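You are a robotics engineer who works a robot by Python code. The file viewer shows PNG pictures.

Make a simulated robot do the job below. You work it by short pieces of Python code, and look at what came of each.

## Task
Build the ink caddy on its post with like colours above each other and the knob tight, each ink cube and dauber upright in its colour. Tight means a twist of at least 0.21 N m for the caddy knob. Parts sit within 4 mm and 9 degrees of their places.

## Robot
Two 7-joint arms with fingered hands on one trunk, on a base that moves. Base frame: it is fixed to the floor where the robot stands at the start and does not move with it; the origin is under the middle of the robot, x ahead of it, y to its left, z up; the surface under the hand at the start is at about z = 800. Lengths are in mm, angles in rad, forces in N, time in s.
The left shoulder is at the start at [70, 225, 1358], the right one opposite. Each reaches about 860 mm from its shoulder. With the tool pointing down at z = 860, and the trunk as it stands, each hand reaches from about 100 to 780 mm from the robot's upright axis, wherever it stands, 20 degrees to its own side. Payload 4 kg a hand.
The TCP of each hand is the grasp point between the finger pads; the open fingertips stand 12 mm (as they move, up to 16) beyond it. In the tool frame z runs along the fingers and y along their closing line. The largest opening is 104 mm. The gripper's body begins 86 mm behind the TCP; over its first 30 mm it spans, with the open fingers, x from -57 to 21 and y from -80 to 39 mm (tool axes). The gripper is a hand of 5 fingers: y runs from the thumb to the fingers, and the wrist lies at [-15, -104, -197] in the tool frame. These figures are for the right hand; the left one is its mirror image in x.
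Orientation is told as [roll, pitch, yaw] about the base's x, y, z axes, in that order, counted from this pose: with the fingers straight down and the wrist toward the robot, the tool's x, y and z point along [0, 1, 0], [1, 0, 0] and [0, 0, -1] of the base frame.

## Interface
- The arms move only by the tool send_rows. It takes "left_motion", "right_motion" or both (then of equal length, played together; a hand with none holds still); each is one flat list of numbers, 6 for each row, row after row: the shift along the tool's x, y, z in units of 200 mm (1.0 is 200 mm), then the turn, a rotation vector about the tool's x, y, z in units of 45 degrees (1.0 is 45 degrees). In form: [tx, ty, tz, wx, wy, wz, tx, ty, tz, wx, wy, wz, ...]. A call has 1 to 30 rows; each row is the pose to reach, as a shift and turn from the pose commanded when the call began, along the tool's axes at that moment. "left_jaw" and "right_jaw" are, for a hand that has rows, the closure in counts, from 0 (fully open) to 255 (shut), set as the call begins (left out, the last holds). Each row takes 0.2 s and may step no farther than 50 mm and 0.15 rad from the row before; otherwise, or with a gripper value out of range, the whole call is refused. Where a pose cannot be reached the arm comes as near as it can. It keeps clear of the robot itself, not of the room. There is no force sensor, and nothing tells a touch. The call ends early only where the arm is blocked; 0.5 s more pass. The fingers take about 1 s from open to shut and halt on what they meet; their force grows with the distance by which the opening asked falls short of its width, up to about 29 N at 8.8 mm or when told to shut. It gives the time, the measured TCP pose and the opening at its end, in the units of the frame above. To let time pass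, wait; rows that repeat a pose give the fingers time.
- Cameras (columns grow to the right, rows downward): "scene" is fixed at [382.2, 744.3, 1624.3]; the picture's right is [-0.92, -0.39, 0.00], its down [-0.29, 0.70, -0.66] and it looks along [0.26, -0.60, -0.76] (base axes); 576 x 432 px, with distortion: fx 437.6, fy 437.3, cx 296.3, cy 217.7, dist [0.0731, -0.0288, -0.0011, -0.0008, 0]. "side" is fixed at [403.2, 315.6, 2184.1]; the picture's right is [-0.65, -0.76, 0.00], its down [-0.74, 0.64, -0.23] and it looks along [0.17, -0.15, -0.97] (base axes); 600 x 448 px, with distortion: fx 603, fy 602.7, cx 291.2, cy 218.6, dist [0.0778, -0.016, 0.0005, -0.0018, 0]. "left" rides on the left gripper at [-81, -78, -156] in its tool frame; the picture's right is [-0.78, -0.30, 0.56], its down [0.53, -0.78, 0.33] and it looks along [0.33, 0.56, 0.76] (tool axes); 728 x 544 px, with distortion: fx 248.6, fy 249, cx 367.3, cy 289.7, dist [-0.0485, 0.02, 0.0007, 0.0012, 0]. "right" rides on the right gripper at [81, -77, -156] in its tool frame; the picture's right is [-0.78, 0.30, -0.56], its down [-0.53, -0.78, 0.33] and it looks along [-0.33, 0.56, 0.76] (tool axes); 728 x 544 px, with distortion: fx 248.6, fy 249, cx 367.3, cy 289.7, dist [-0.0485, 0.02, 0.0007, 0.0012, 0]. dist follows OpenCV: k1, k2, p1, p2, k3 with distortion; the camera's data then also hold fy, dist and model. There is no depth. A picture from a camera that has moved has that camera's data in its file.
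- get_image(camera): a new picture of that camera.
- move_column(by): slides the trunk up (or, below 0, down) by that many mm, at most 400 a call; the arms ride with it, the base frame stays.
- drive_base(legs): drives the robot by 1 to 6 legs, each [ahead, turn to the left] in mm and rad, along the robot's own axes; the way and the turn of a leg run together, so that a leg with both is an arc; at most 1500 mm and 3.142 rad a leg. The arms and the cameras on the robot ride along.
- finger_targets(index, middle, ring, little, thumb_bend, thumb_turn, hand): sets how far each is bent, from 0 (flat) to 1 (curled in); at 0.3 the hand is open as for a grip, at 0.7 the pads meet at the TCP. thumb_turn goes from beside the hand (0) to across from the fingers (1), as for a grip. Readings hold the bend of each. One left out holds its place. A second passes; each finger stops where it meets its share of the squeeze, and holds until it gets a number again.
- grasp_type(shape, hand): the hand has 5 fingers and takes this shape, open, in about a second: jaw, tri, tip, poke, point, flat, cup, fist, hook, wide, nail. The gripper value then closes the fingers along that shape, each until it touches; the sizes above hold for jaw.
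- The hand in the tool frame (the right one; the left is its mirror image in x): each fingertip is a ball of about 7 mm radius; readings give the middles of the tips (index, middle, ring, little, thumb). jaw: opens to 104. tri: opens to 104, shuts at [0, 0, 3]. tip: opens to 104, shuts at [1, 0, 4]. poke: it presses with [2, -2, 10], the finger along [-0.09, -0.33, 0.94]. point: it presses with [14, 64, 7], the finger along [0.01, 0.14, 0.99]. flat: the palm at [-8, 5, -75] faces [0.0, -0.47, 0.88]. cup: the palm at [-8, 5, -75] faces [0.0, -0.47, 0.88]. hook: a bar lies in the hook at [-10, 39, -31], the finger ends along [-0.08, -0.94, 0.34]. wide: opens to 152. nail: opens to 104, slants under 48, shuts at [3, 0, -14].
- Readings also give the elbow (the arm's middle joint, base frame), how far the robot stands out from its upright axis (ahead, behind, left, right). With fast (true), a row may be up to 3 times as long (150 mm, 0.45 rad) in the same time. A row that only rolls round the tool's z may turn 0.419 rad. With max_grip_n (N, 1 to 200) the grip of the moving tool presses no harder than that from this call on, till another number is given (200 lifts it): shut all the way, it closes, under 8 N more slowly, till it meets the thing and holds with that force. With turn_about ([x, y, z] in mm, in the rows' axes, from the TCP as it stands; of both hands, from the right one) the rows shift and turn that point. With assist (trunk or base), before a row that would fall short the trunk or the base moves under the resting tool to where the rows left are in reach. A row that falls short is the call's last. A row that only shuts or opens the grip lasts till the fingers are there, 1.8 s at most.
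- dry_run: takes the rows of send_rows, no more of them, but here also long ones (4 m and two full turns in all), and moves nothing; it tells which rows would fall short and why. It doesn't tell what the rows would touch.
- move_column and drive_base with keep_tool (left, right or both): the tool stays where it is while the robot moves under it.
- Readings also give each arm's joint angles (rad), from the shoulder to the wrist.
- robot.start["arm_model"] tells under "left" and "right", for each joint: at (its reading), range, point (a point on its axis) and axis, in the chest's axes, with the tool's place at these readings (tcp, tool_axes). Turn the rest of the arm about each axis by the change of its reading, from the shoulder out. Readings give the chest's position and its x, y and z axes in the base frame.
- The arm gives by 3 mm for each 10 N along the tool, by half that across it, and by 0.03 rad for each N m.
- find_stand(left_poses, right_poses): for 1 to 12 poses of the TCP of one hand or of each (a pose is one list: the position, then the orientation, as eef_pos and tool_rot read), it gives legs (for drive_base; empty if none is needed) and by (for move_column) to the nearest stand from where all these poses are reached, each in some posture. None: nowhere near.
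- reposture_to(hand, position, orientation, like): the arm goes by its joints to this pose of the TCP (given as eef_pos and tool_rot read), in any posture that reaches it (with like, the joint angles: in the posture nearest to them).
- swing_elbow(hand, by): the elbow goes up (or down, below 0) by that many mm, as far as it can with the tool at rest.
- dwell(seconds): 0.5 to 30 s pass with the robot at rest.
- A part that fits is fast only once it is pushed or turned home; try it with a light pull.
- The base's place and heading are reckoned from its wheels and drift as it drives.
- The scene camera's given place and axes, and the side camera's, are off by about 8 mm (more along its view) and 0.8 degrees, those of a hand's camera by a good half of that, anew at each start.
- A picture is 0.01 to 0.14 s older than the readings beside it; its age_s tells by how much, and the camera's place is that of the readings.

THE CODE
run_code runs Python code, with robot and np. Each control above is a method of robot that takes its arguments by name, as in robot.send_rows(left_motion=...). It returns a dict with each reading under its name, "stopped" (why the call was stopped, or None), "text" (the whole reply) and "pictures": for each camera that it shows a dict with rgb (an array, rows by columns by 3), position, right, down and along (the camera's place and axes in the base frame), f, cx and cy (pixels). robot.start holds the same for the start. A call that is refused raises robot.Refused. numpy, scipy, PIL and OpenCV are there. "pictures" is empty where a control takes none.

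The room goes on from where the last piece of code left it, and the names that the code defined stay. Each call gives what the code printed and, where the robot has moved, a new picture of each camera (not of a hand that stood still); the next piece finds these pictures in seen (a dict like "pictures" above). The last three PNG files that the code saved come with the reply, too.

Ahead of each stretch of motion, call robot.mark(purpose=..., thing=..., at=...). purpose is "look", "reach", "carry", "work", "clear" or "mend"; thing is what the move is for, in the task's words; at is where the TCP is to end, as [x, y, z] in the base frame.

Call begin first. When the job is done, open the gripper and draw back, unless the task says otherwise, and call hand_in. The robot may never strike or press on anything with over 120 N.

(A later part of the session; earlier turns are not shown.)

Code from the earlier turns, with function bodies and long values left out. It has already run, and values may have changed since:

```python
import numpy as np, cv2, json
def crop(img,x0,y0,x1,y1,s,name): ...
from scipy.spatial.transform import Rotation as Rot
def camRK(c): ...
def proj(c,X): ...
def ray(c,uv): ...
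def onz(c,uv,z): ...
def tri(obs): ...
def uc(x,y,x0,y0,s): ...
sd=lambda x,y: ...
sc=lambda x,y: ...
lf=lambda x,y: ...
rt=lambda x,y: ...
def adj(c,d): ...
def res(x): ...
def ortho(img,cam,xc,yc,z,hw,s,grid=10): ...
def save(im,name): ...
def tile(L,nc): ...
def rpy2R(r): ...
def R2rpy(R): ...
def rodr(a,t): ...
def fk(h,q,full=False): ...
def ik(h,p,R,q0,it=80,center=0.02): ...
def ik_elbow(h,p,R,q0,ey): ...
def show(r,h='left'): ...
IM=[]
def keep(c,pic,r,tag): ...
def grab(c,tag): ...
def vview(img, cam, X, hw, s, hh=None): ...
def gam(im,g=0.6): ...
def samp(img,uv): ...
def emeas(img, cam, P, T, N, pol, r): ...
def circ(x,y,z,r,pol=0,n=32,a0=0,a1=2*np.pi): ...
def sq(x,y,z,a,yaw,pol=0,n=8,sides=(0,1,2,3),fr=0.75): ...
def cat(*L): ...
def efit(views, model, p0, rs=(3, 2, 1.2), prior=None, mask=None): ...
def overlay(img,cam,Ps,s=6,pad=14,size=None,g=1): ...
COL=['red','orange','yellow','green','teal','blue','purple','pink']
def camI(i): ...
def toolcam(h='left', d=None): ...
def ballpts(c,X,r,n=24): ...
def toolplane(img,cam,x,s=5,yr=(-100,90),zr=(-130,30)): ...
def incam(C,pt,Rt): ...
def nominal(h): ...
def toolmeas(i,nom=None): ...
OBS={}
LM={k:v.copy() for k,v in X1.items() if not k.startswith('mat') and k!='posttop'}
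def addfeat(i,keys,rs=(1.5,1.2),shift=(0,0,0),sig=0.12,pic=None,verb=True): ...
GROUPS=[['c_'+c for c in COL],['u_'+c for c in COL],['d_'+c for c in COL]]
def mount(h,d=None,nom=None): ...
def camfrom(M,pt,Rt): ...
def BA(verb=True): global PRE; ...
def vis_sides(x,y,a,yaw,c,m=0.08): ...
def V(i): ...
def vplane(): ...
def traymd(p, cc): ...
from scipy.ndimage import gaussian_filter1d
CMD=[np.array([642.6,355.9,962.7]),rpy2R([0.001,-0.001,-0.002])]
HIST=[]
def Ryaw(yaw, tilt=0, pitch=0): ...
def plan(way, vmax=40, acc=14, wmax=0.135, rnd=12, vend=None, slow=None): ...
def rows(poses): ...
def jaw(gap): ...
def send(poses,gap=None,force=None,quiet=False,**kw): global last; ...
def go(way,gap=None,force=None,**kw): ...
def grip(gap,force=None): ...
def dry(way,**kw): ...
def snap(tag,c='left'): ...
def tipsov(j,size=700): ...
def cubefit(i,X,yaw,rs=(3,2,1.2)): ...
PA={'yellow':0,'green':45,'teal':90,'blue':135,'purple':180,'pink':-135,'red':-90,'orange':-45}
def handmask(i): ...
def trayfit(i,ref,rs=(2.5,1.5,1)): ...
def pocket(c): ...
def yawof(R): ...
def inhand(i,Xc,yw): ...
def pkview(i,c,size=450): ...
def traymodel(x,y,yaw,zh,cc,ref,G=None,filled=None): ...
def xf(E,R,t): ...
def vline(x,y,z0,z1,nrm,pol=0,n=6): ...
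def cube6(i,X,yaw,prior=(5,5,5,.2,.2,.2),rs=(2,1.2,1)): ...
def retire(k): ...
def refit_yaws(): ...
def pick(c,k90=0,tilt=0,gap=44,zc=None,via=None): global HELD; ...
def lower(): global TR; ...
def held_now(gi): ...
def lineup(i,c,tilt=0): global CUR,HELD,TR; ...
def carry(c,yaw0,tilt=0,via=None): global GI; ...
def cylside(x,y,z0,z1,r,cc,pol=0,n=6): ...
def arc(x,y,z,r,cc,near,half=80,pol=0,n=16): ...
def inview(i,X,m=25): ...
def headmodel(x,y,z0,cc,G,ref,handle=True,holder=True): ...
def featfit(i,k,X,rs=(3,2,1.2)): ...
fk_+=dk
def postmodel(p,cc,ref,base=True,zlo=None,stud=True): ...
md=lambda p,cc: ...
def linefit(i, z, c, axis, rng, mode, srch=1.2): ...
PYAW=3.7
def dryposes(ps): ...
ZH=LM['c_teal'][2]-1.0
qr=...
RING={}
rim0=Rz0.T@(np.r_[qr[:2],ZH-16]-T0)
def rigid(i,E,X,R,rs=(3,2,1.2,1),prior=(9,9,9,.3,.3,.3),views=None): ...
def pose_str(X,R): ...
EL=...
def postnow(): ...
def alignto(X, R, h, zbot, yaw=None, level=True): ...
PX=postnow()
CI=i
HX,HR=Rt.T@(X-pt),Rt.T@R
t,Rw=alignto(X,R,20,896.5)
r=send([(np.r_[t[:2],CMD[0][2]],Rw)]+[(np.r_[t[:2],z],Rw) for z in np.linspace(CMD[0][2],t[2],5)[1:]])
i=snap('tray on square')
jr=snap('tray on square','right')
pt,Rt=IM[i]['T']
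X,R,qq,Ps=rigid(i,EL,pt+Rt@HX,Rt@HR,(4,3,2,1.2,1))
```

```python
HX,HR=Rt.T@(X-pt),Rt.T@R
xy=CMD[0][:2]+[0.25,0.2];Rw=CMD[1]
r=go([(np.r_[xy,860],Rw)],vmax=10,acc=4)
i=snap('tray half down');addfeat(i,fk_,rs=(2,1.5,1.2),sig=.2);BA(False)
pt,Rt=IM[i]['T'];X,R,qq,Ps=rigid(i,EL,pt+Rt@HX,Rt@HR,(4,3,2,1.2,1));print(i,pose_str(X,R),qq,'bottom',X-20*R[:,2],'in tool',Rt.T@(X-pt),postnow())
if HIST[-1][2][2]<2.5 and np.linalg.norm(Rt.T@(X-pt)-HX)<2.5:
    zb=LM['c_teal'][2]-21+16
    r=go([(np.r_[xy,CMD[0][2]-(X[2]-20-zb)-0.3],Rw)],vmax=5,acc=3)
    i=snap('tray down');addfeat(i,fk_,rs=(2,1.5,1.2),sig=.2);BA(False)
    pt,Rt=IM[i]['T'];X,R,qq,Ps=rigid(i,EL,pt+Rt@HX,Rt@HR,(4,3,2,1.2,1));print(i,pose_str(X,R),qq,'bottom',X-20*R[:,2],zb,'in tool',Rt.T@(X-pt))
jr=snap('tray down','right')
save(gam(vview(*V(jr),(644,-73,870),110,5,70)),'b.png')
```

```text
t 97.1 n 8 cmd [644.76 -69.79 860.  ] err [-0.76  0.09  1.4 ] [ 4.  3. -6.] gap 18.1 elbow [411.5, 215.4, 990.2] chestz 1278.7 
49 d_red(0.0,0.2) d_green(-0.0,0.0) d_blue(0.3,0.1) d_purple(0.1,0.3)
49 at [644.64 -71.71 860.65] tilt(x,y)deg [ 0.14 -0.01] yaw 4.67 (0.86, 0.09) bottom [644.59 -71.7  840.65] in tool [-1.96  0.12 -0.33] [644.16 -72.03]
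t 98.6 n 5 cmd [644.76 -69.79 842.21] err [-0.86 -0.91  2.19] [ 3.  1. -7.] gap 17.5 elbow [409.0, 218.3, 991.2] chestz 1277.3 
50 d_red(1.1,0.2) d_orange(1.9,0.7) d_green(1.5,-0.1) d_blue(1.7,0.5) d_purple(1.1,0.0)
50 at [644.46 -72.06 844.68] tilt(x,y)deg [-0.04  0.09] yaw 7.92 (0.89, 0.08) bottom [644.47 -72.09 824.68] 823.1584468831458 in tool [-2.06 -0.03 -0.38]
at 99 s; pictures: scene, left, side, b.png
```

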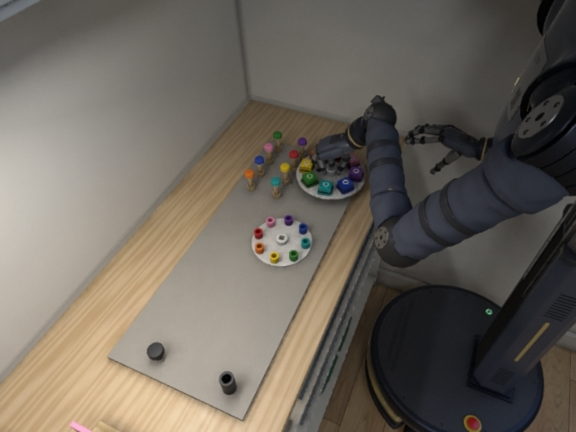

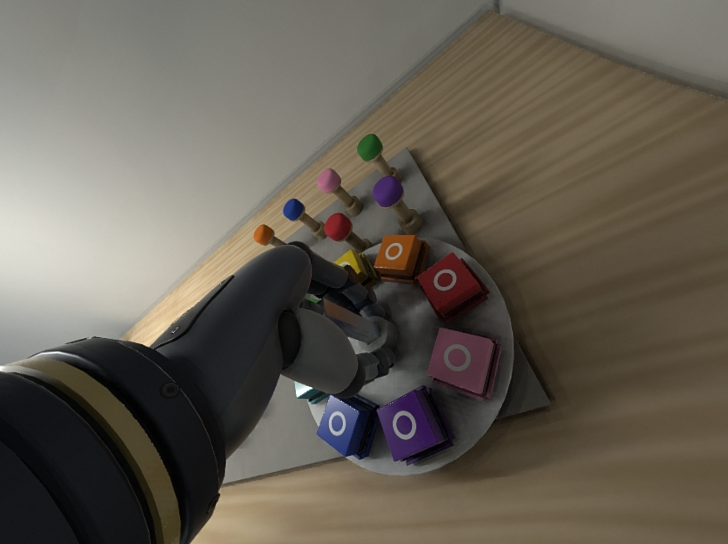

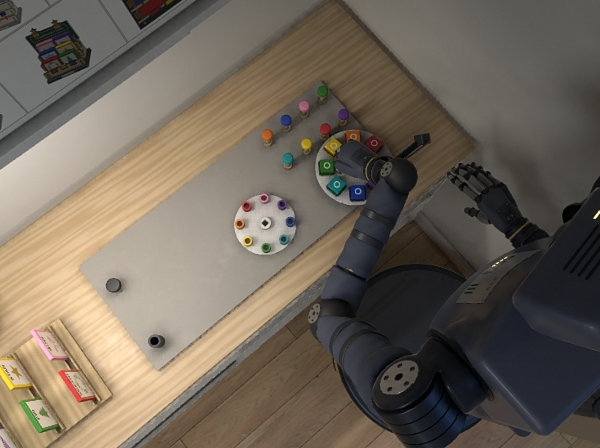

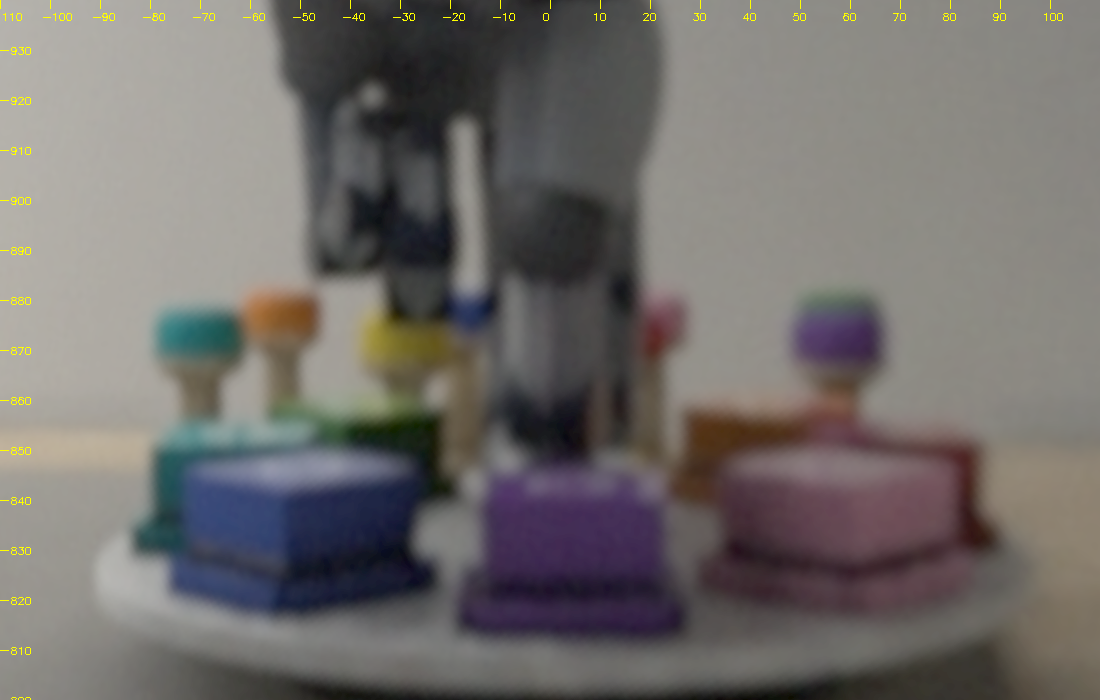

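```python
def about(C,ang,dz=0):
    Rz=rodr([0,0,1.],np.radians(ang));c=np.r_[C,0];return c+Rz@(CMD[0]-c)+[0,0,dz],Rz@CMD[1]
cc_=CMD[0][:2]+(X[:2]-IM[i]['T'][0][:2])
r=send([about(cc_,-2),about(cc_,-4)])
robot.mark(purpose='clear',thing='lower tray of the ink caddy',at=[644.8,-69.8,945])
r=grip(38)
i=snap('tray released');addfeat(i,fk_,rs=(2,1.5,1.2),sig=.2);BA(False)
X,R,qq,Ps=rigid(i,EL,X,rodr([0,0,1.],np.radians(4.5)),(5,3,2,1.2,1));print(i,pose_str(X,R),qq,'bottom',X-20*R[:,2],LM['c_teal'][2]-21+16,r['left_fingertips'])
XL,RL=X.copy(),R.copy()
save(overlay(*V(i),Ps,size=800,pad=10,g=.7),'a.png')
print(LM['spacer'],LM['knob'])
```

```text
t 99.4 n 2 cmd [644.9  -69.78 842.21] err [-1.1  -0.72  2.09] [-0.  2.  5.] gap 17.9 elbow [411.0, 224.4, 992.5] chestz 1277.3 
t 100.9 n 1 cmd [644.9  -69.78 842.21] err [-1.2  -1.22  1.89] [ 1.  3. -4.] gap 40.0 elbow [410.5, 226.7, 991.2] chestz 1277.3 
52 d_red(1.7,0.5) d_orange(1.9,0.9) d_green(2.2,0.2) d_blue(2.0,0.7) d_purple(1.7,0.2)
52 at [644.42 -72.21 844.97] tilt(x,y)deg [-0.06  0.09] yaw 6.65 (0.88, 0.12) bottom [644.44 -72.24 824.97] 823.1733381131833 [[-9.3, 26.3, 4.2], [8.3, 25.9, 4.1], [24.8, -6.7, -57.3], [36.4, -8.0, -63.0], [0.3, -31.1, 3.0]]
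[629.97 521.73 850.22] [788.67 519.01 831.82]
at 101 s; pictures: scene, left, side, a.png
```

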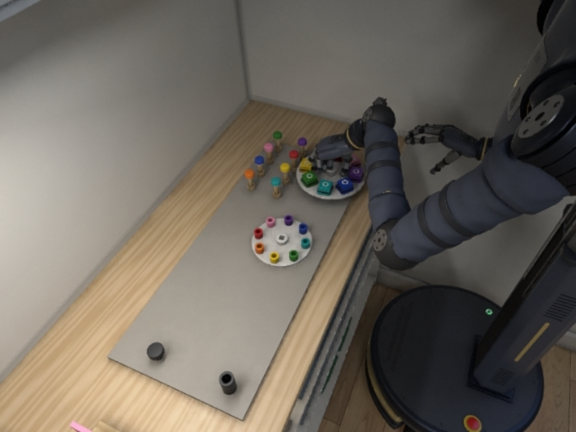

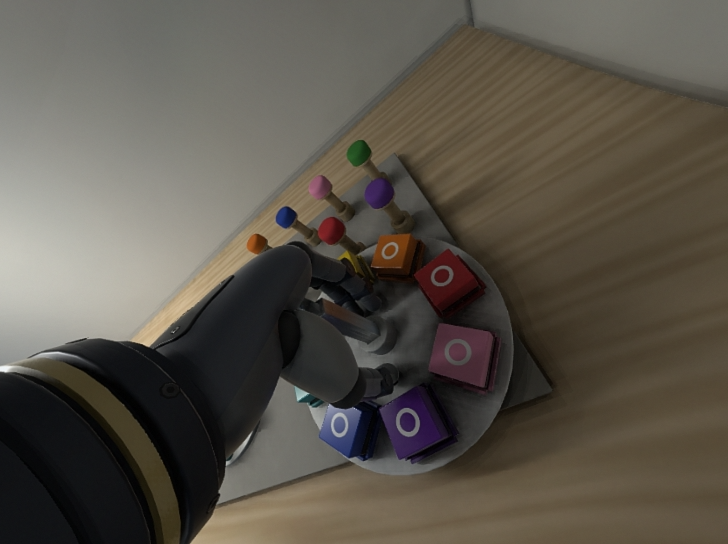

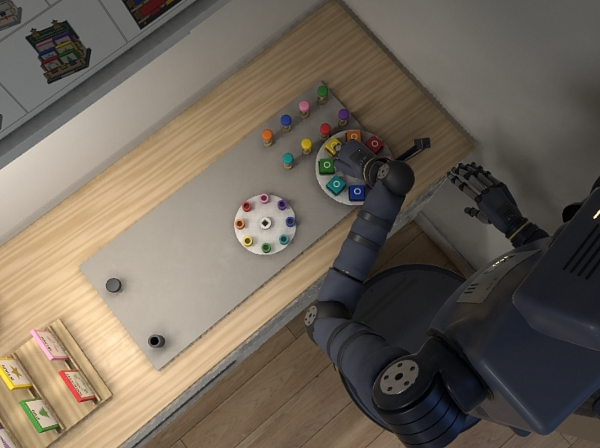

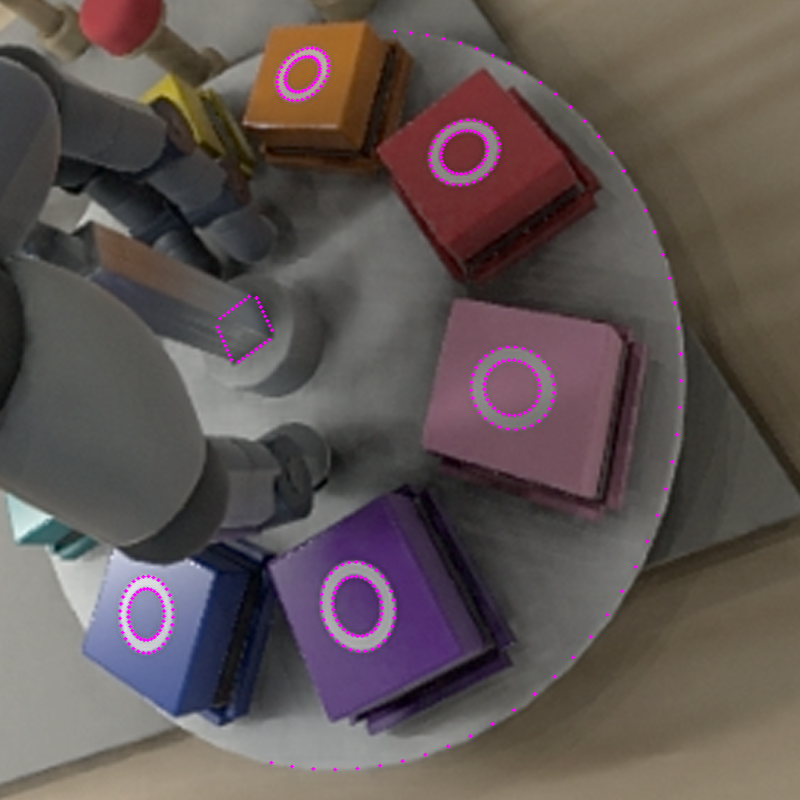

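```python
ii=[i for i,k in OBS if k=='spacer' and IM[i]['cam']=='left'];Xs=LM['spacer'];ZM=LM['c_teal'][2]-21
def spmodel(p,cc): return cat(circ(p[0],p[1],p[2],p[3],1),arc(p[0],p[1],p[2],p[4],cc,False,80,1),cylside(p[0],p[1],ZM+4,ZM+40,p[4],cc,1),arc(p[0],p[1],ZM,p[4],cc,True,70,1))
p,inl,med=efit([V(i) for i in ii if i in(9,26,27,28,11)],spmodel,np.r_[Xs,9,13.8],(2,1.2,1));print(ii,p,inl,med);SP=p.copy()
t=np.r_[Xs[:2]+[0.7,0],ZM+22.5];R=Ryaw(0)
robot.mark(purpose='reach',thing='spacer of the ink caddy',at=[float(v) for v in t])
go([(np.r_[CMD[0][:2],952],CMD[1]),(np.r_[CMD[0][:2]+[0,90],952],R),(np.r_[t[:2]-[0,40],888],R),(np.r_[t[:2],880],R),(t,R)],gap=42,rnd=9,slow=(10,8))
iA=snap('at spacer open');addfeat(iA,[k for k in fk_],rs=(2,1.2))
retire('spacer')
r=grip(0,15);print(r['left_fingertips'])
iB=snap('grip spacer');addfeat(iB,fk_,rs=(2,1.2));BA(False)
save(np.hstack([gam(cv2.resize(IM[j]['pic']['rgb'][270:400,300:430],None,fx=5,fy=5,interpolation=cv2.INTER_CUBIC)) for j in(iA,iB)]),'a.png')
```

```text
[7, 9, 26, 28, 34] [629.95 521.45 850.45   8.84  13.38] 0.9342105263157895 0.12471824934716558
t 105.9 n 23 cmd [630.67 521.73 829.67] err [ 1.03 -1.53 -0.07] [-2. -3. -1.] gap 40.9 elbow [257.5, 541.1, 1187.3] chestz 1278.3 
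53 spacer(-0.3,-1.0)
t 107.2 n 1 cmd [630.67 521.73 829.67] err [ 0.83 -1.53  0.13] [ 0. -3.  1.] gap 15.5 elbow [257.5, 541.1, 1187.3] chestz 1278.3 
[[-10.3, 13.7, 5.3], [9.7, 16.9, 4.3], [25.6, -7.4, -56.1], [35.4, -7.2, -62.3], [0.0, -19.0, 2.2]]
54
at 107 s; pictures: scene, left, side, a.png
```

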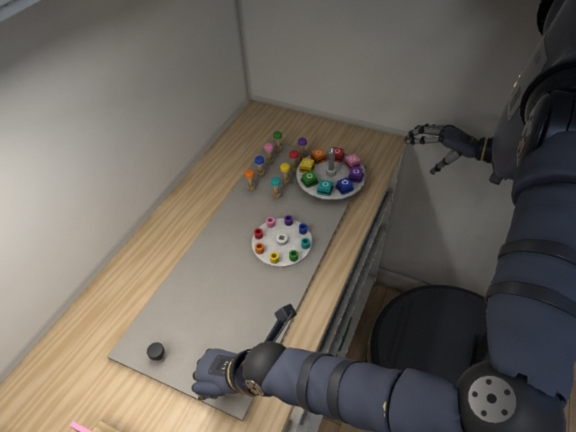

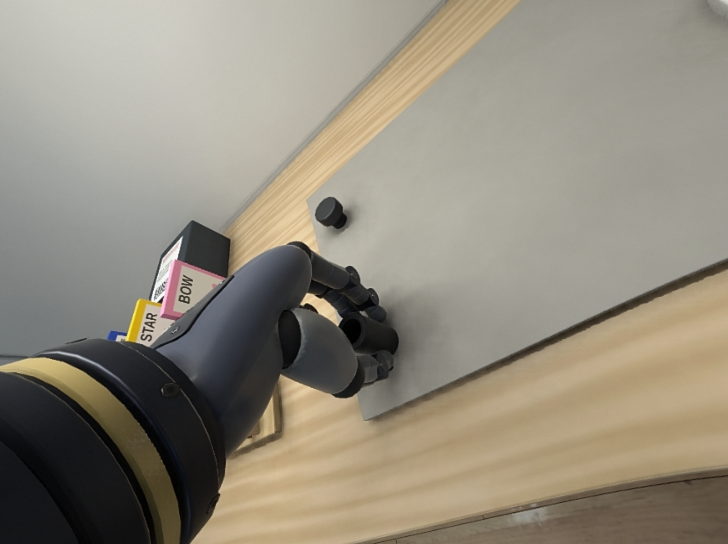

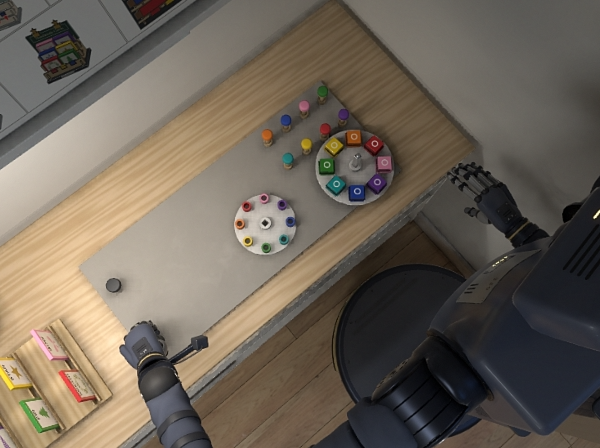

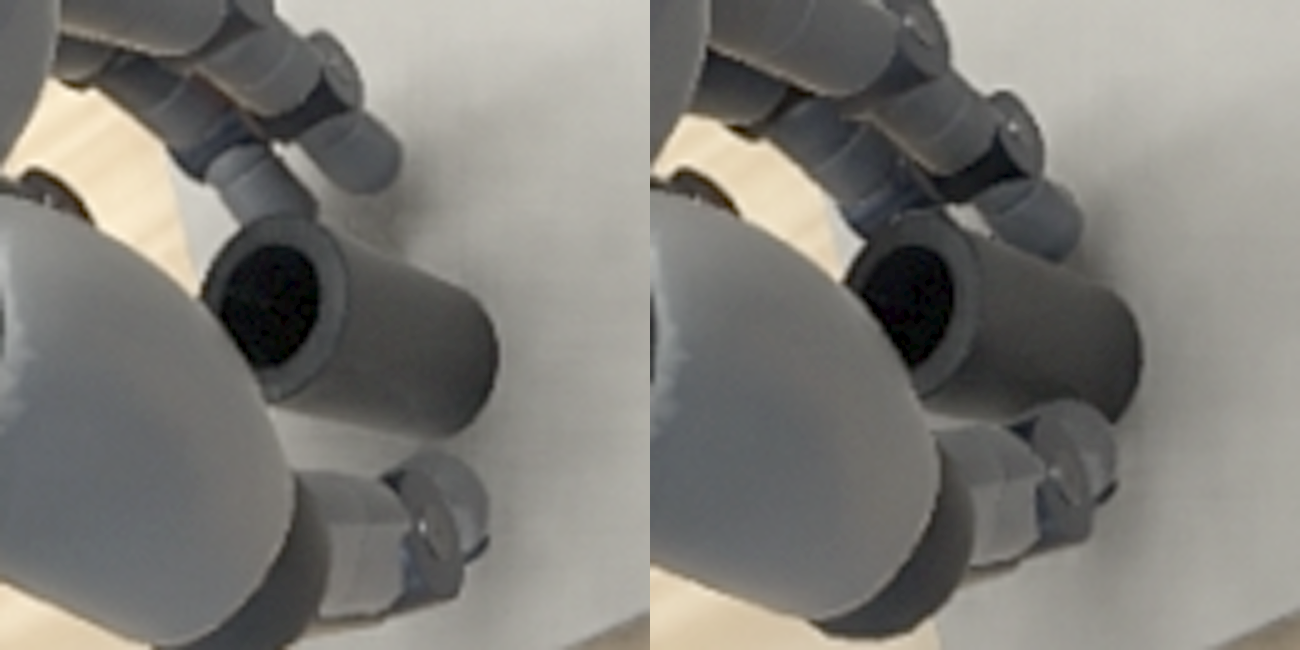

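```python
for c in COL:
    b=np.radians(6.65+PA[c]);LM['c_T'+c]=(XL+RL@RING[c]) if c in RING else np.r_[XL[0]+66.3*np.cos(b),XL[1]+66.3*np.sin(b),XL[2]+5.1]
tk=['c_T'+c for c in COL];GROUPS.append(tk);fk_+=tk
addfeat(52,tk);js=snap('tray on post','side');addfeat(js,tk,sig=.2);BA(False)
def cylpose_model(p,cc,parts,L_):
    # p: bottom x,y,z and tilt x,y of an upright round part; parts are built about its own axis
    R=Rot.from_rotvec([-p[4],p[3],0]).as_matrix();c2=(None,R.T@(cc[1]-p[:3]))
    return xf(parts(c2),R,p[:3])
SPH=43.3
def spparts(c2):
    steep=c2[1][2]>100
    if steep: return cat(circ(0,0,SPH,8.85,1,24,np.radians(-170),np.radians(100)),cylside(0,0,3,40,13.42,c2,1,10),arc(0,0,0,13.42,c2,True,70,1),arc(0,0,SPH,13.42,c2,True,70,0))
    return cat(cylside(0,0,1.5,9,13.42,c2,1,6),cylside(0,0,34,42,13.42,c2,1,6))
def partfit(ii,parts,p0,prior,rs=(3,2,1.2,1)):
    md=lambda p,cc:cylpose_model(p,cc,parts,0)
    p,inl,med=efit([V(i) for i in ii],md,p0,rs,prior);return p,(round(inl,2),round(med,2)),[md(p,camI(i))[0] for i in ii]
pt,Rt=IM[iB]['T'];p,qq,Ps=partfit([iB],spparts,np.r_[pt[:2],ZM,0,0],[9,9,.02,.05,.05]);print(p,np.degrees(p[3:]),qq)
HX=Rt.T@(p[:3]-pt);HA=Rt.T@np.r_[p[3:],1];print(HX)
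PX=np.array([644.3,-72.2]);R=Ryaw(0);t=np.r_[PX,922]-R@HX
robot.mark(purpose='carry',thing='spacer of the ink caddy',at=[644.3,-72.2,868])
r=go([(np.r_[CMD[0][:2],870],CMD[1]),(np.r_[t[:2]+[0,130],955],R),(np.r_[t[:2],955],R),(t,R)],rnd=12);print(r['left_fingertips'])
i=snap('spacer over post');jr=snap('spacer over post','right');addfeat(i,fk_,rs=(2,1.5,1.2));BA()
pt,Rt=IM[i]['T'];p,qq,Ps=partfit([i],spparts,np.r_[pt+Rt@HX,0,0],[9,9,.3,.05,.05]);print(p,np.degrees(p[3:]),qq,Rt.T@(p[:3]-pt))
save(overlay(*V(i),Ps[0],size=700,pad=35,g=.5),'a.png');save(gam(vview(*V(jr),(644,-73,925),50,8,50)),'b.png')
```

```text
52 c_Tred(0.1,0.2) c_Torange(0.0,0.1) c_Tblue(0.1,0.1) c_Tpurple(0.1,-0.0) c_Tpink(-0.1,-0.0)
55 c_Tred(-0.1,-0.5) c_Torange(-0.6,-0.6) c_Tyellow(0.4,-0.4) c_Tgreen(0.3,-0.6) c_Tteal(0.4,-0.8) c_Tblue(0.3,-1.5) c_Tpurple(0.5,-1.0) c_Tpink(-0.1,-0.9)
[629.81 521.46 807.17   0.02   0.03] [0.98 1.78] (0.59, 0.16)
[ 0.95 -1.57 22.11]
t 111.5 n 19 cmd [645.87 -73.15 944.11] err [-0.47  0.05  1.79] [ 0.  2. -7.] gap 14.9 elbow [444.2, 208.3, 1017.6] chestz 1277.9 
[[-9.7, 13.4, 4.8], [8.9, 15.3, 3.1], [24.9, -4.7, -65.0], [36.1, -4.9, -69.4], [-1.2, -17.4, 3.7]]
56 hubS(0.3,1.8) u_purple(0.2,2.0) u_blue(0.1,1.8) u_teal(0.2,1.8) u_green(0.3,1.7) d_red(0.1,1.3) d_green(0.3,1.4) d_purple(0.2,1.4) c_Tred(-0.0,1.3) c_Torange(0.1,1.4) c_Tblue(-0.1,1.6) c_Tpurple(-0.2,1.5) c_Tpink(-0.1,1.4)
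chi2 183 dof 552 pre [-0.43 -0.6  -1.31] left mount [ -78.54  -78.54 -155.36] [-1.24  3.74  0.24 -6.05 -4.23 -4.94] sd [0.39 0.32 0.65 0.55 0.52 0.54]
pose devs {47: [0.1, -0.2, 0.5, 0.0, -0.3, 0.2], 49: [0.1, -0.0, 0.1, -0.2, 0.0, 0.3], 50: [-0.3, 0.2, -0.4, -0.4, 0.4, 0.5], 52: [-0.6, 0.1, -0.5, 0.3, 0.4, 0.2], 53: [0.1, 0.6, 0.4, -0.0, 0.0, -0.0], 56: [0.0, -1.2, -0.3, -0.4, 0.1, 0.4]}
[645.73 -72.46 923.57   0.03  -0.06] [ 1.66 -3.45] (0.62, 0.22) [ 1.96  0.11 22.  ]
at 111 s; pictures: scene, left, side, a.png, b.png
```

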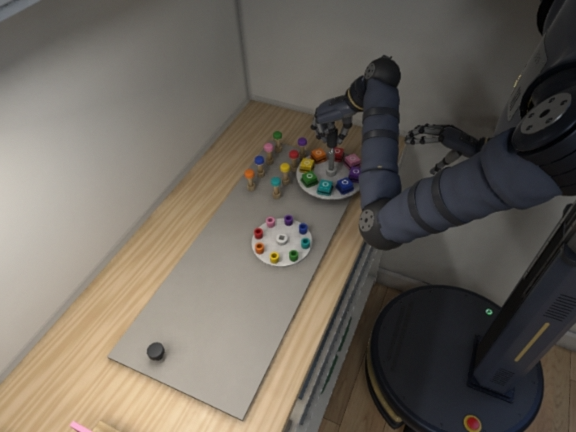

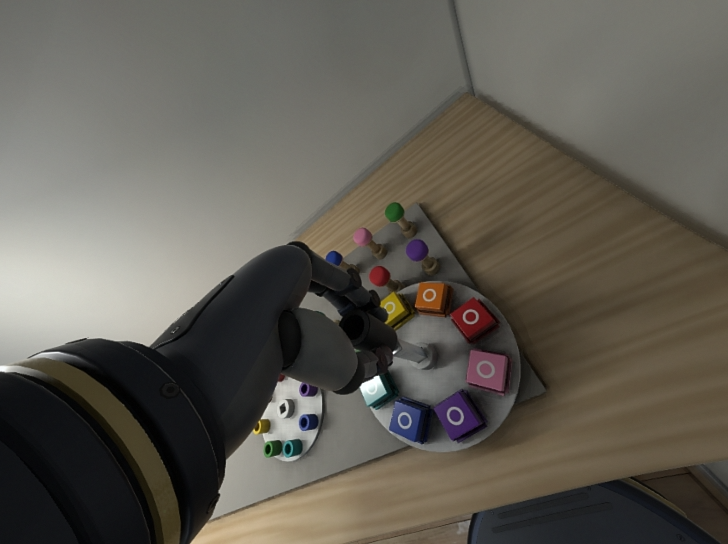

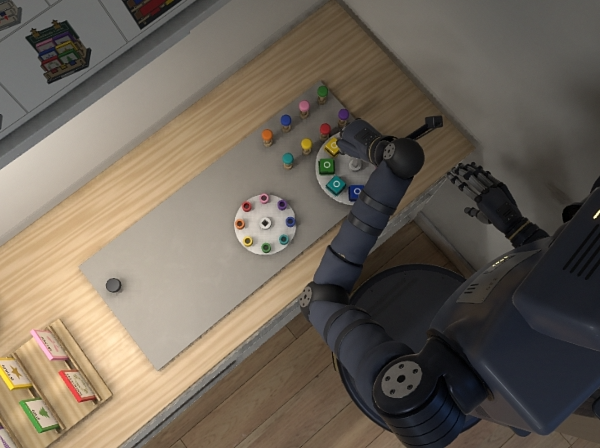

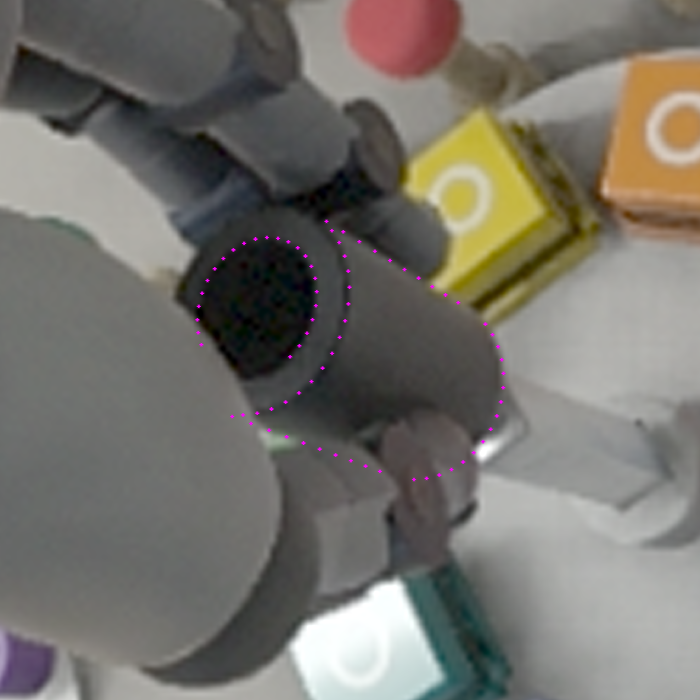

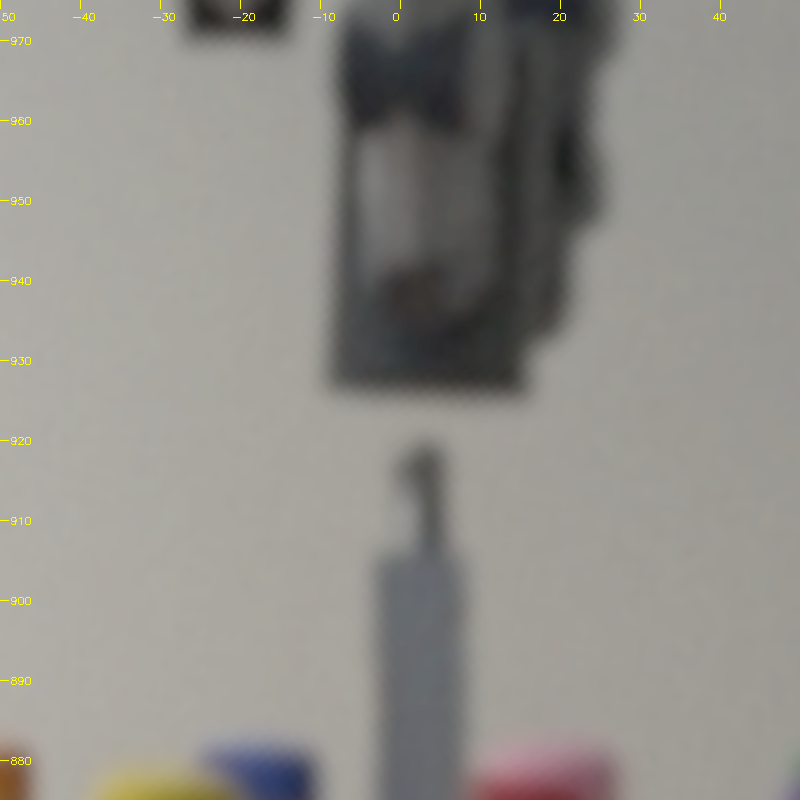

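```python
def lateral(j,z0,z1,rng=22,X=None):
    # middle and width of a dark upright thing in the right camera, on the plane through the post
    C=camI(j);X=np.r_[PX,0] if X is None else np.r_[X[:2],0];v=X-C[1];v[2]=0;v/=np.linalg.norm(v);e=np.array([v[1],-v[0],0])
    u=np.arange(-rng,rng,.1)+2.4;g=0
    for z in np.linspace(z0,z1,7): g=g+samp(IM[j]['pic']['rgb'],proj(C,X+u[:,None]*e+[0,0,z])).mean(1)/7
    d=np.gradient(gaussian_filter1d(g,4,mode='nearest'));out=[]
    for s_ in(-1,1):
        m=s_*d;k=np.argmax(m);w=np.clip(m-.6*m[k],0,None)*(np.abs(u-u[k])<3);out.append((w*u).sum()/w.sum())
    return (out[0]+out[1])/2,out[1]-out[0],e
print(lateral(jr,888,902),lateral(jr,928,931))
def uprightto(B,A,zbot,xy=None,yaw=0):
    A=A/np.linalg.norm(A);ax=np.cross(A,[0,0,1.]);dR=rodr([0,0,1.],np.radians(yaw))@Rot.from_rotvec(ax).as_matrix()
    pt=IM[CI]['T'][0];new=np.r_[PX if xy is None else xy,zbot]+dR@(pt-B)
    return CMD[0]+(new-pt),dR@CMD[1]
CI=i;B=p[:3]+[-.1,-.3,0];A=np.array([.025,-.055,1]);HX=Rt.T@(B-pt);HA=Rt.T@A
t,Rw=uprightto(B,A,905.5);print(t)
r=go([(np.r_[t[:2],CMD[0][2]-4],Rw),(t,Rw)],acc=5,rnd=2)
i=snap('spacer on stud');jr=snap('spacer on stud','right');addfeat(i,fk_,rs=(2,1.5,1.2),verb=False);BA(False)
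pt,Rt=IM[i]['T'];A=Rt@HA;p,qq,Ps=partfit([i],spparts,np.r_[pt+Rt@HX,A[:2]],[9,9,.3,.05,.05]);print(p,np.degrees(p[3:]),qq,Rt.T@(p[:3]-pt))
print(lateral(jr,888,900),lateral(jr,910,913))
save(overlay(*V(i),Ps[0],size=700,pad=35,g=.5),'a.png');save(gam(vview(*V(jr),(644,-73,915),50,8,40)),'b.png')
```

```text
(np.float64(3.402377370565195), np.float64(11.558495004653421), array([ 0.14, -0.99,  0.  ])) (np.float64(4.2962578711105515), np.float64(25.244982319460583), array([ 0.14, -0.99,  0.  ]))
[643.99 -71.39 926.09]
t 112.9 n 5 cmd [643.99 -71.39 926.09] err [-0.79  0.49  1.31] [2. 5. 0.] gap 15.0 elbow [431.6, 223.4, 1002.4] chestz 1277.8 
[643.54 -70.77 905.15   0.01  -0.01] [ 0.42 -0.33] (0.55, 0.19) [ 1.96  0.3  22.08]
(np.float64(3.2901055552317553), np.float64(11.488342973898694), array([ 0.14, -0.99,  0.  ])) (np.float64(2.1253426138757234), np.float64(25.211141241555843), array([ 0.14, -0.99,  0.  ]))
at 113 s; pictures: scene, left, side, a.png, b.png
```

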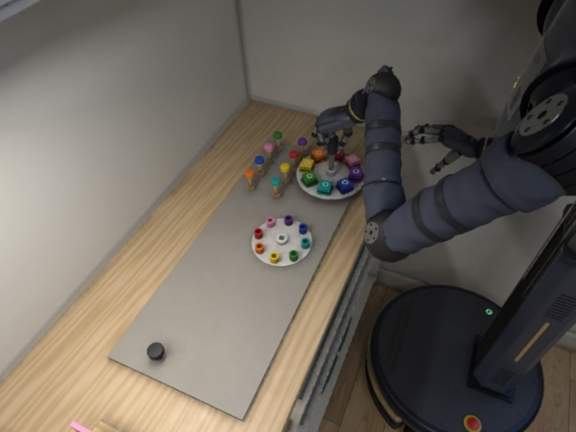

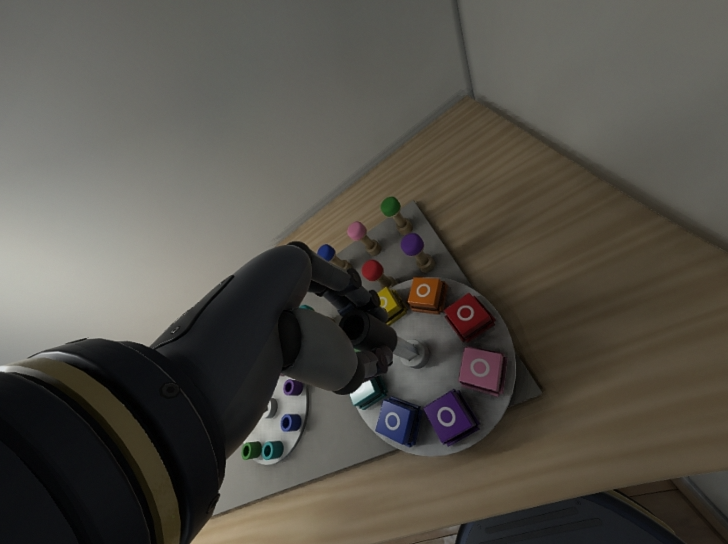

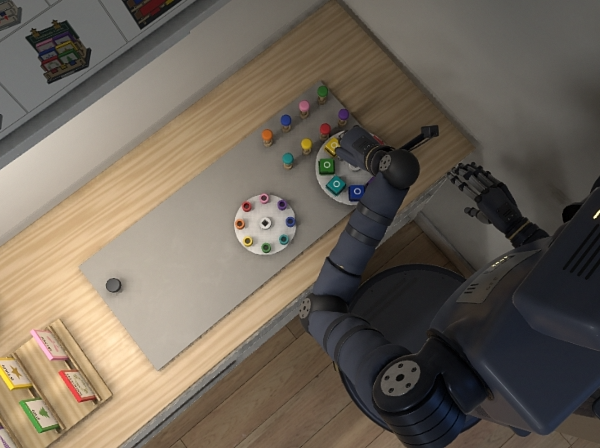

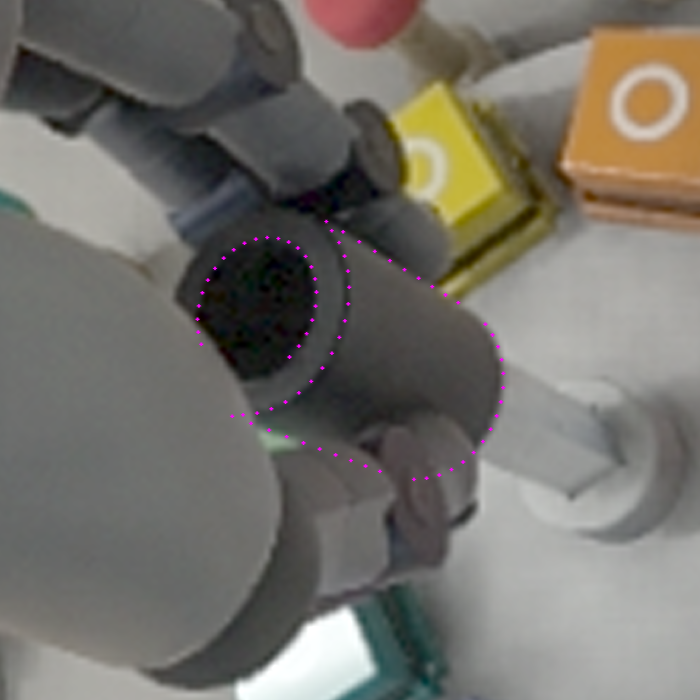

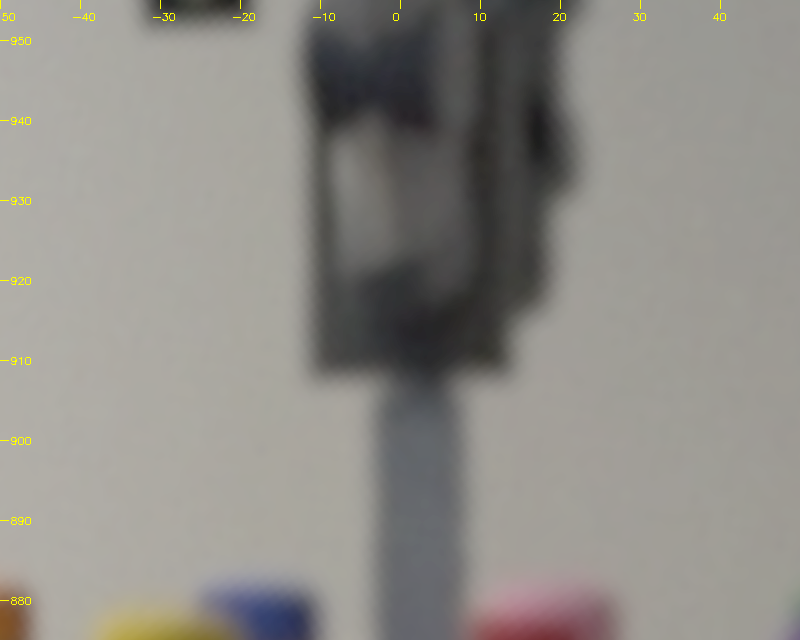

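```python
HX=Rt.T@(p[:3]-pt);HA=Rt.T@np.r_[p[3:],1];Rw=CMD[1];xy=CMD[0][:2]+[.65,-1.25];z0=CMD[0][2]
r=send([(np.r_[xy,z0],Rw)]+[(np.r_[xy,z],Rw) for z in np.linspace(z0,z0-9,5)[1:]])
i=snap('spacer on square');jr=snap('spacer on square','right');addfeat(i,fk_,rs=(2,1.5,1.2),verb=False);BA(False)
pt,Rt=IM[i]['T'];A=Rt@HA;p,qq,Ps=partfit([i],spparts,np.r_[pt+Rt@HX,A[:2]],[9,9,2,.05,.05]);print(p,np.degrees(p[3:]),qq,Rt.T@(p[:3]-pt))
print(lateral(jr,884,894),lateral(jr,901,904))
save(overlay(*V(i),Ps[0],size=600,pad=35,g=.5),'a.png');save(gam(vview(*V(jr),(644,-73,905),50,8,40)),'b.png')
```

```text
t 114.1 n 5 cmd [644.64 -72.64 917.09] err [-0.94 -1.46  1.31] [2. 5. 0.] gap 15.0 elbow [424.6, 221.6, 1003.9] chestz 1277.8 
[643.64 -72.26 896.31   0.01  -0.01] [ 0.67 -0.59] (0.59, 0.17) [ 1.94  0.07 21.71]
(np.float64(3.226778677020521), np.float64(11.233937382898517), array([ 0.14, -0.99,  0.  ])) (np.float64(3.500919061072093), np.float64(25.214149673600758), array([ 0.14, -0.99,  0.  ]))
at 114 s; pictures: scene, left, side, a.png, b.png
```

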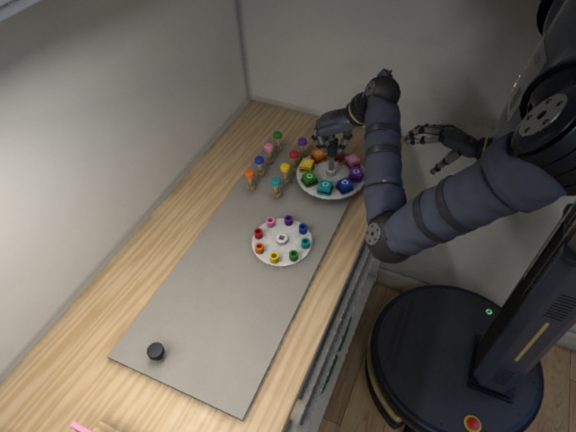

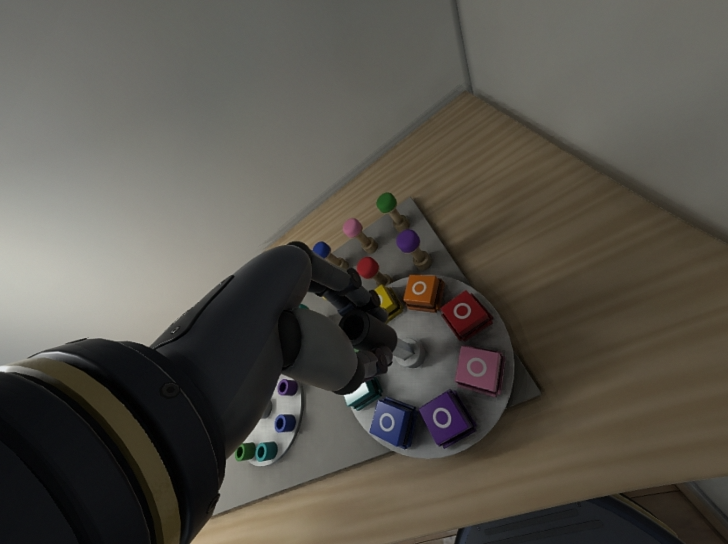

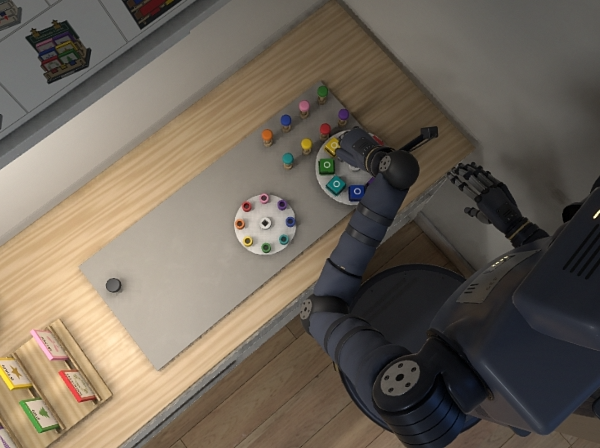

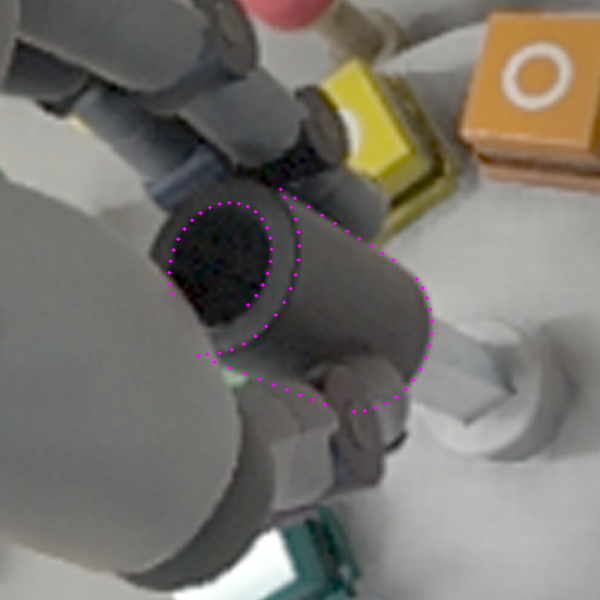

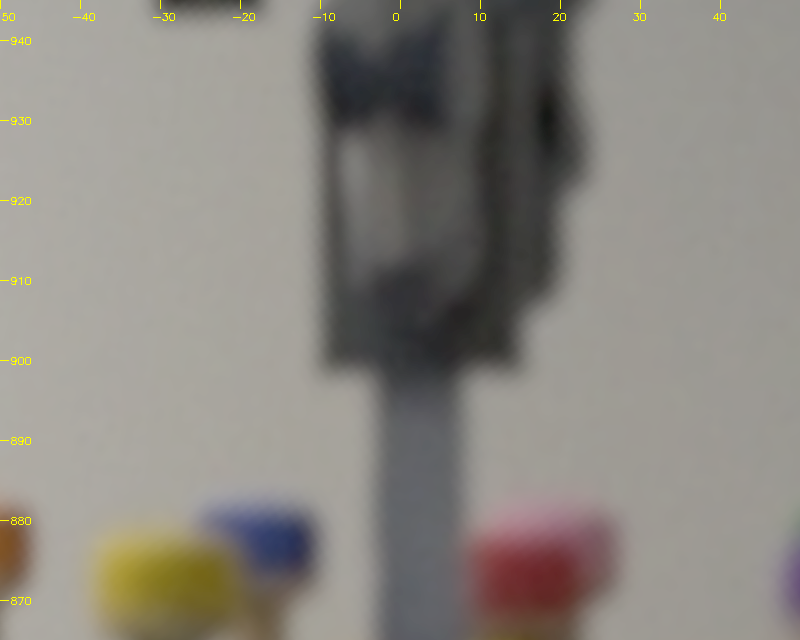

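```python
r=go([(np.r_[CMD[0][:2]+[.3,.1],866.0],CMD[1])],vmax=12,acc=4,slow=(5,4))
robot.mark(purpose='clear',thing='spacer of the ink caddy',at=[645,-72.5,945])
if HIST[-1][2][2]<3.5:
    r=grip(38)
    i=snap('spacer released');jr=snap('spacer released','right');addfeat(i,fk_,rs=(2,1.5,1.2),verb=False);BA(False)
    p,qq,Ps=partfit([i],spparts,np.r_[PX,845,0,0],[.5,.5,3,.01,.01]);print(p,np.degrees(p[3:]),qq)
    save(overlay(*V(i),Ps[0],size=600,pad=35,g=.5),'a.png')
    U=np.array([LM['u_'+c] for c in COL]);cen=U.mean(0);print(cen,LM['hubS'],[round((np.degrees(np.arctan2(*(u-cen)[1::-1]))-45*k+180)%360-180,2) for k,u in enumerate(U)],np.linalg.norm(U-cen,axis=1))
    hub=LM['hubS'][:2]
    dryposes([(np.r_[CMD[0][:2],945],CMD[1]),(np.r_[hub-[10,110],945],Ryaw(25)),(np.r_[hub,870],Ryaw(75)),(np.r_[hub,826.7],Ryaw(75)),(np.r_[hub,880],Ryaw(70)),(np.r_[hub-[15,90],945],Ryaw(25)),(np.r_[PX,948],Ryaw(-19)),(np.r_[PX,906],Ryaw(-19))])
```

```text
t 116.0 n 8 cmd [644.94 -72.54 866.  ] err [-0.74  0.44  1.2 ] [2. 5. 0.] gap 15.0 elbow [413.0, 227.9, 993.6] chestz 1278.0 
t 117.5 n 1 cmd [644.94 -72.54 866.  ] err [-0.84 -0.16  0.2 ] [2. 5. 0.] gap 37.8 elbow [413.0, 227.9, 993.6] chestz 1278.0 
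[644.98 -71.12 844.97   0.01  -0.01] [ 0.52 -0.33] (0.61, 0.14)
[679.27 172.93 829.13] [679.31 172.82 823.12] [np.float64(7.17), np.float64(7.16), np.float64(7.17), np.float64(7.22), np.float64(7.23), np.float64(7.16), np.float64(7.19), np.float64(7.26)] [58.07 58.07 58.02 58.02 58.1  58.08 57.98 58.01]
every row is in reach
at 117 s; pictures: scene, left, side, a.png
```

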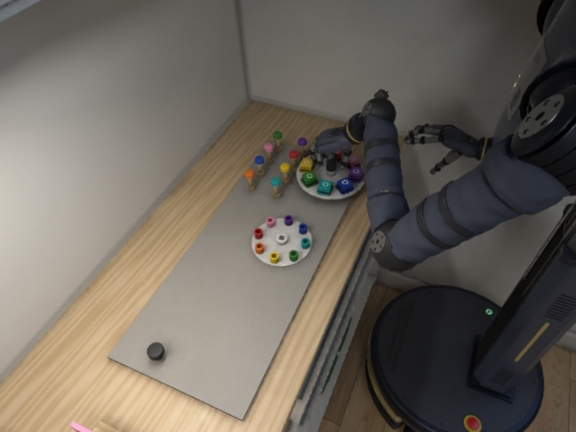

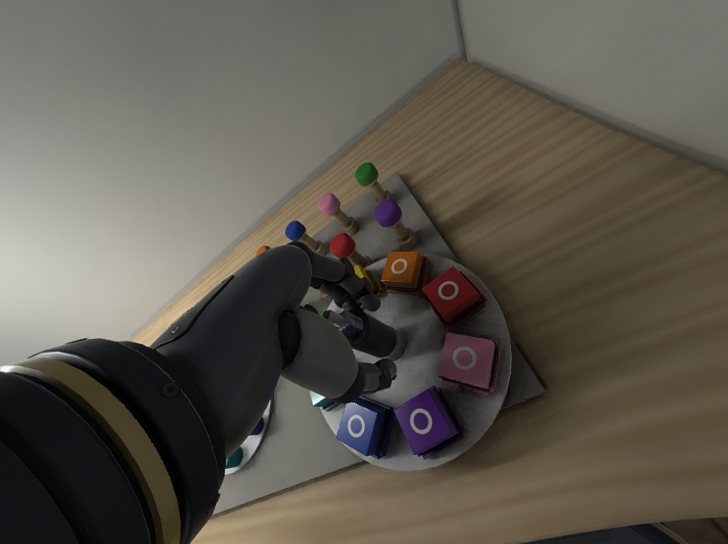

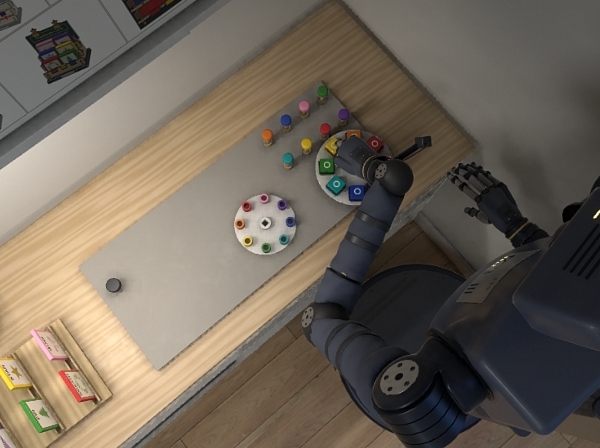

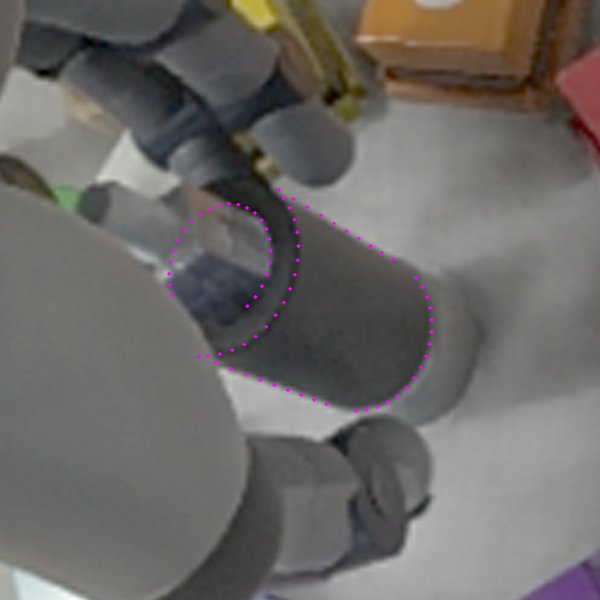

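```python
R=Ryaw(74.7);t=np.r_[hub,826.6]+R@[0,0.7,0]
robot.mark(purpose='reach',thing='upper tray of the ink caddy',at=[float(v) for v in t])
go([(np.r_[CMD[0][:2],950],CMD[1]),(np.r_[hub-[20,150],950],Ryaw(20)),(np.r_[t[:2],868],R),(t,R)],gap=36,rnd=9,slow=(10,6))
iA=snap('at hub S open');addfeat(iA,fk_,rs=(2,1.2));BA(False)
for k in ['hubS']+['u_'+c for c in COL]: retire(k)
r=grip(0,20);print(r['left_fingertips'])
iB=snap('grip hub S');addfeat(iB,fk_,rs=(2,1.2));BA(False)
ES=cat(*[circ(58.05*np.cos(k*np.pi/4),58.05*np.sin(k*np.pi/4),6,6.6,1) for k in range(8)],sq(0,0,0,12.9,0,1))
def rigidm(i,E,X,R,rs=(3,2,1.2,1)): return rigid(i,E,X,R,rs,views=[V(i)+(None,)])
for i in (iA,iB):
    X,R,qq,Ps=rigidm(i,ES,LM['hubS'],rodr([0,0,1.],np.radians(7.2)));pt,Rt=IM[i]['T'];print(i,pose_str(X,R),qq,'in tool',Rt.T@(X-pt))
save(overlay(*V(iB),Ps,size=900,pad=15,g=.7),'a.png')
```

```text
t 121.4 n 17 cmd [679.5 173.5 826.6] err [-0.4  0.   0.1] [-3. -2.  0.] gap 36.1 elbow [366.6, 223.2, 969.9] chestz 1278.2 
64 hubS(0.1,-1.2) u_red(-0.3,-1.3) u_pink(-0.1,-1.1) u_purple(0.3,-1.0) u_orange(-0.3,-1.6)
t 122.5 n 1 cmd [679.5 173.5 826.6] err [ 0.  -0.3 -0. ] [-3. -2.  0.] gap 22.2 elbow [369.0, 223.6, 970.9] chestz 1278.1 
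[[-7.6, 17.9, 3.9], [8.6, 18.0, 4.2], [24.9, -7.1, -57.0], [35.9, -8.6, -64.0], [0.6, -17.3, 1.7]]
65 
64 at [679.31 173.   823.01] tilt(x,y)deg [ 0.06 -0.1 ] yaw 7.18 (0.72, 0.11) in tool [ 0.39 -0.57  4.43]
65 at [679.89 174.33 822.9 ] tilt(x,y)deg [-0.05 -0.05] yaw 7.25 (0.73, 0.11) in tool [0.55 1.67 3.47]
at 122 s; pictures: scene, left, side, a.png
```

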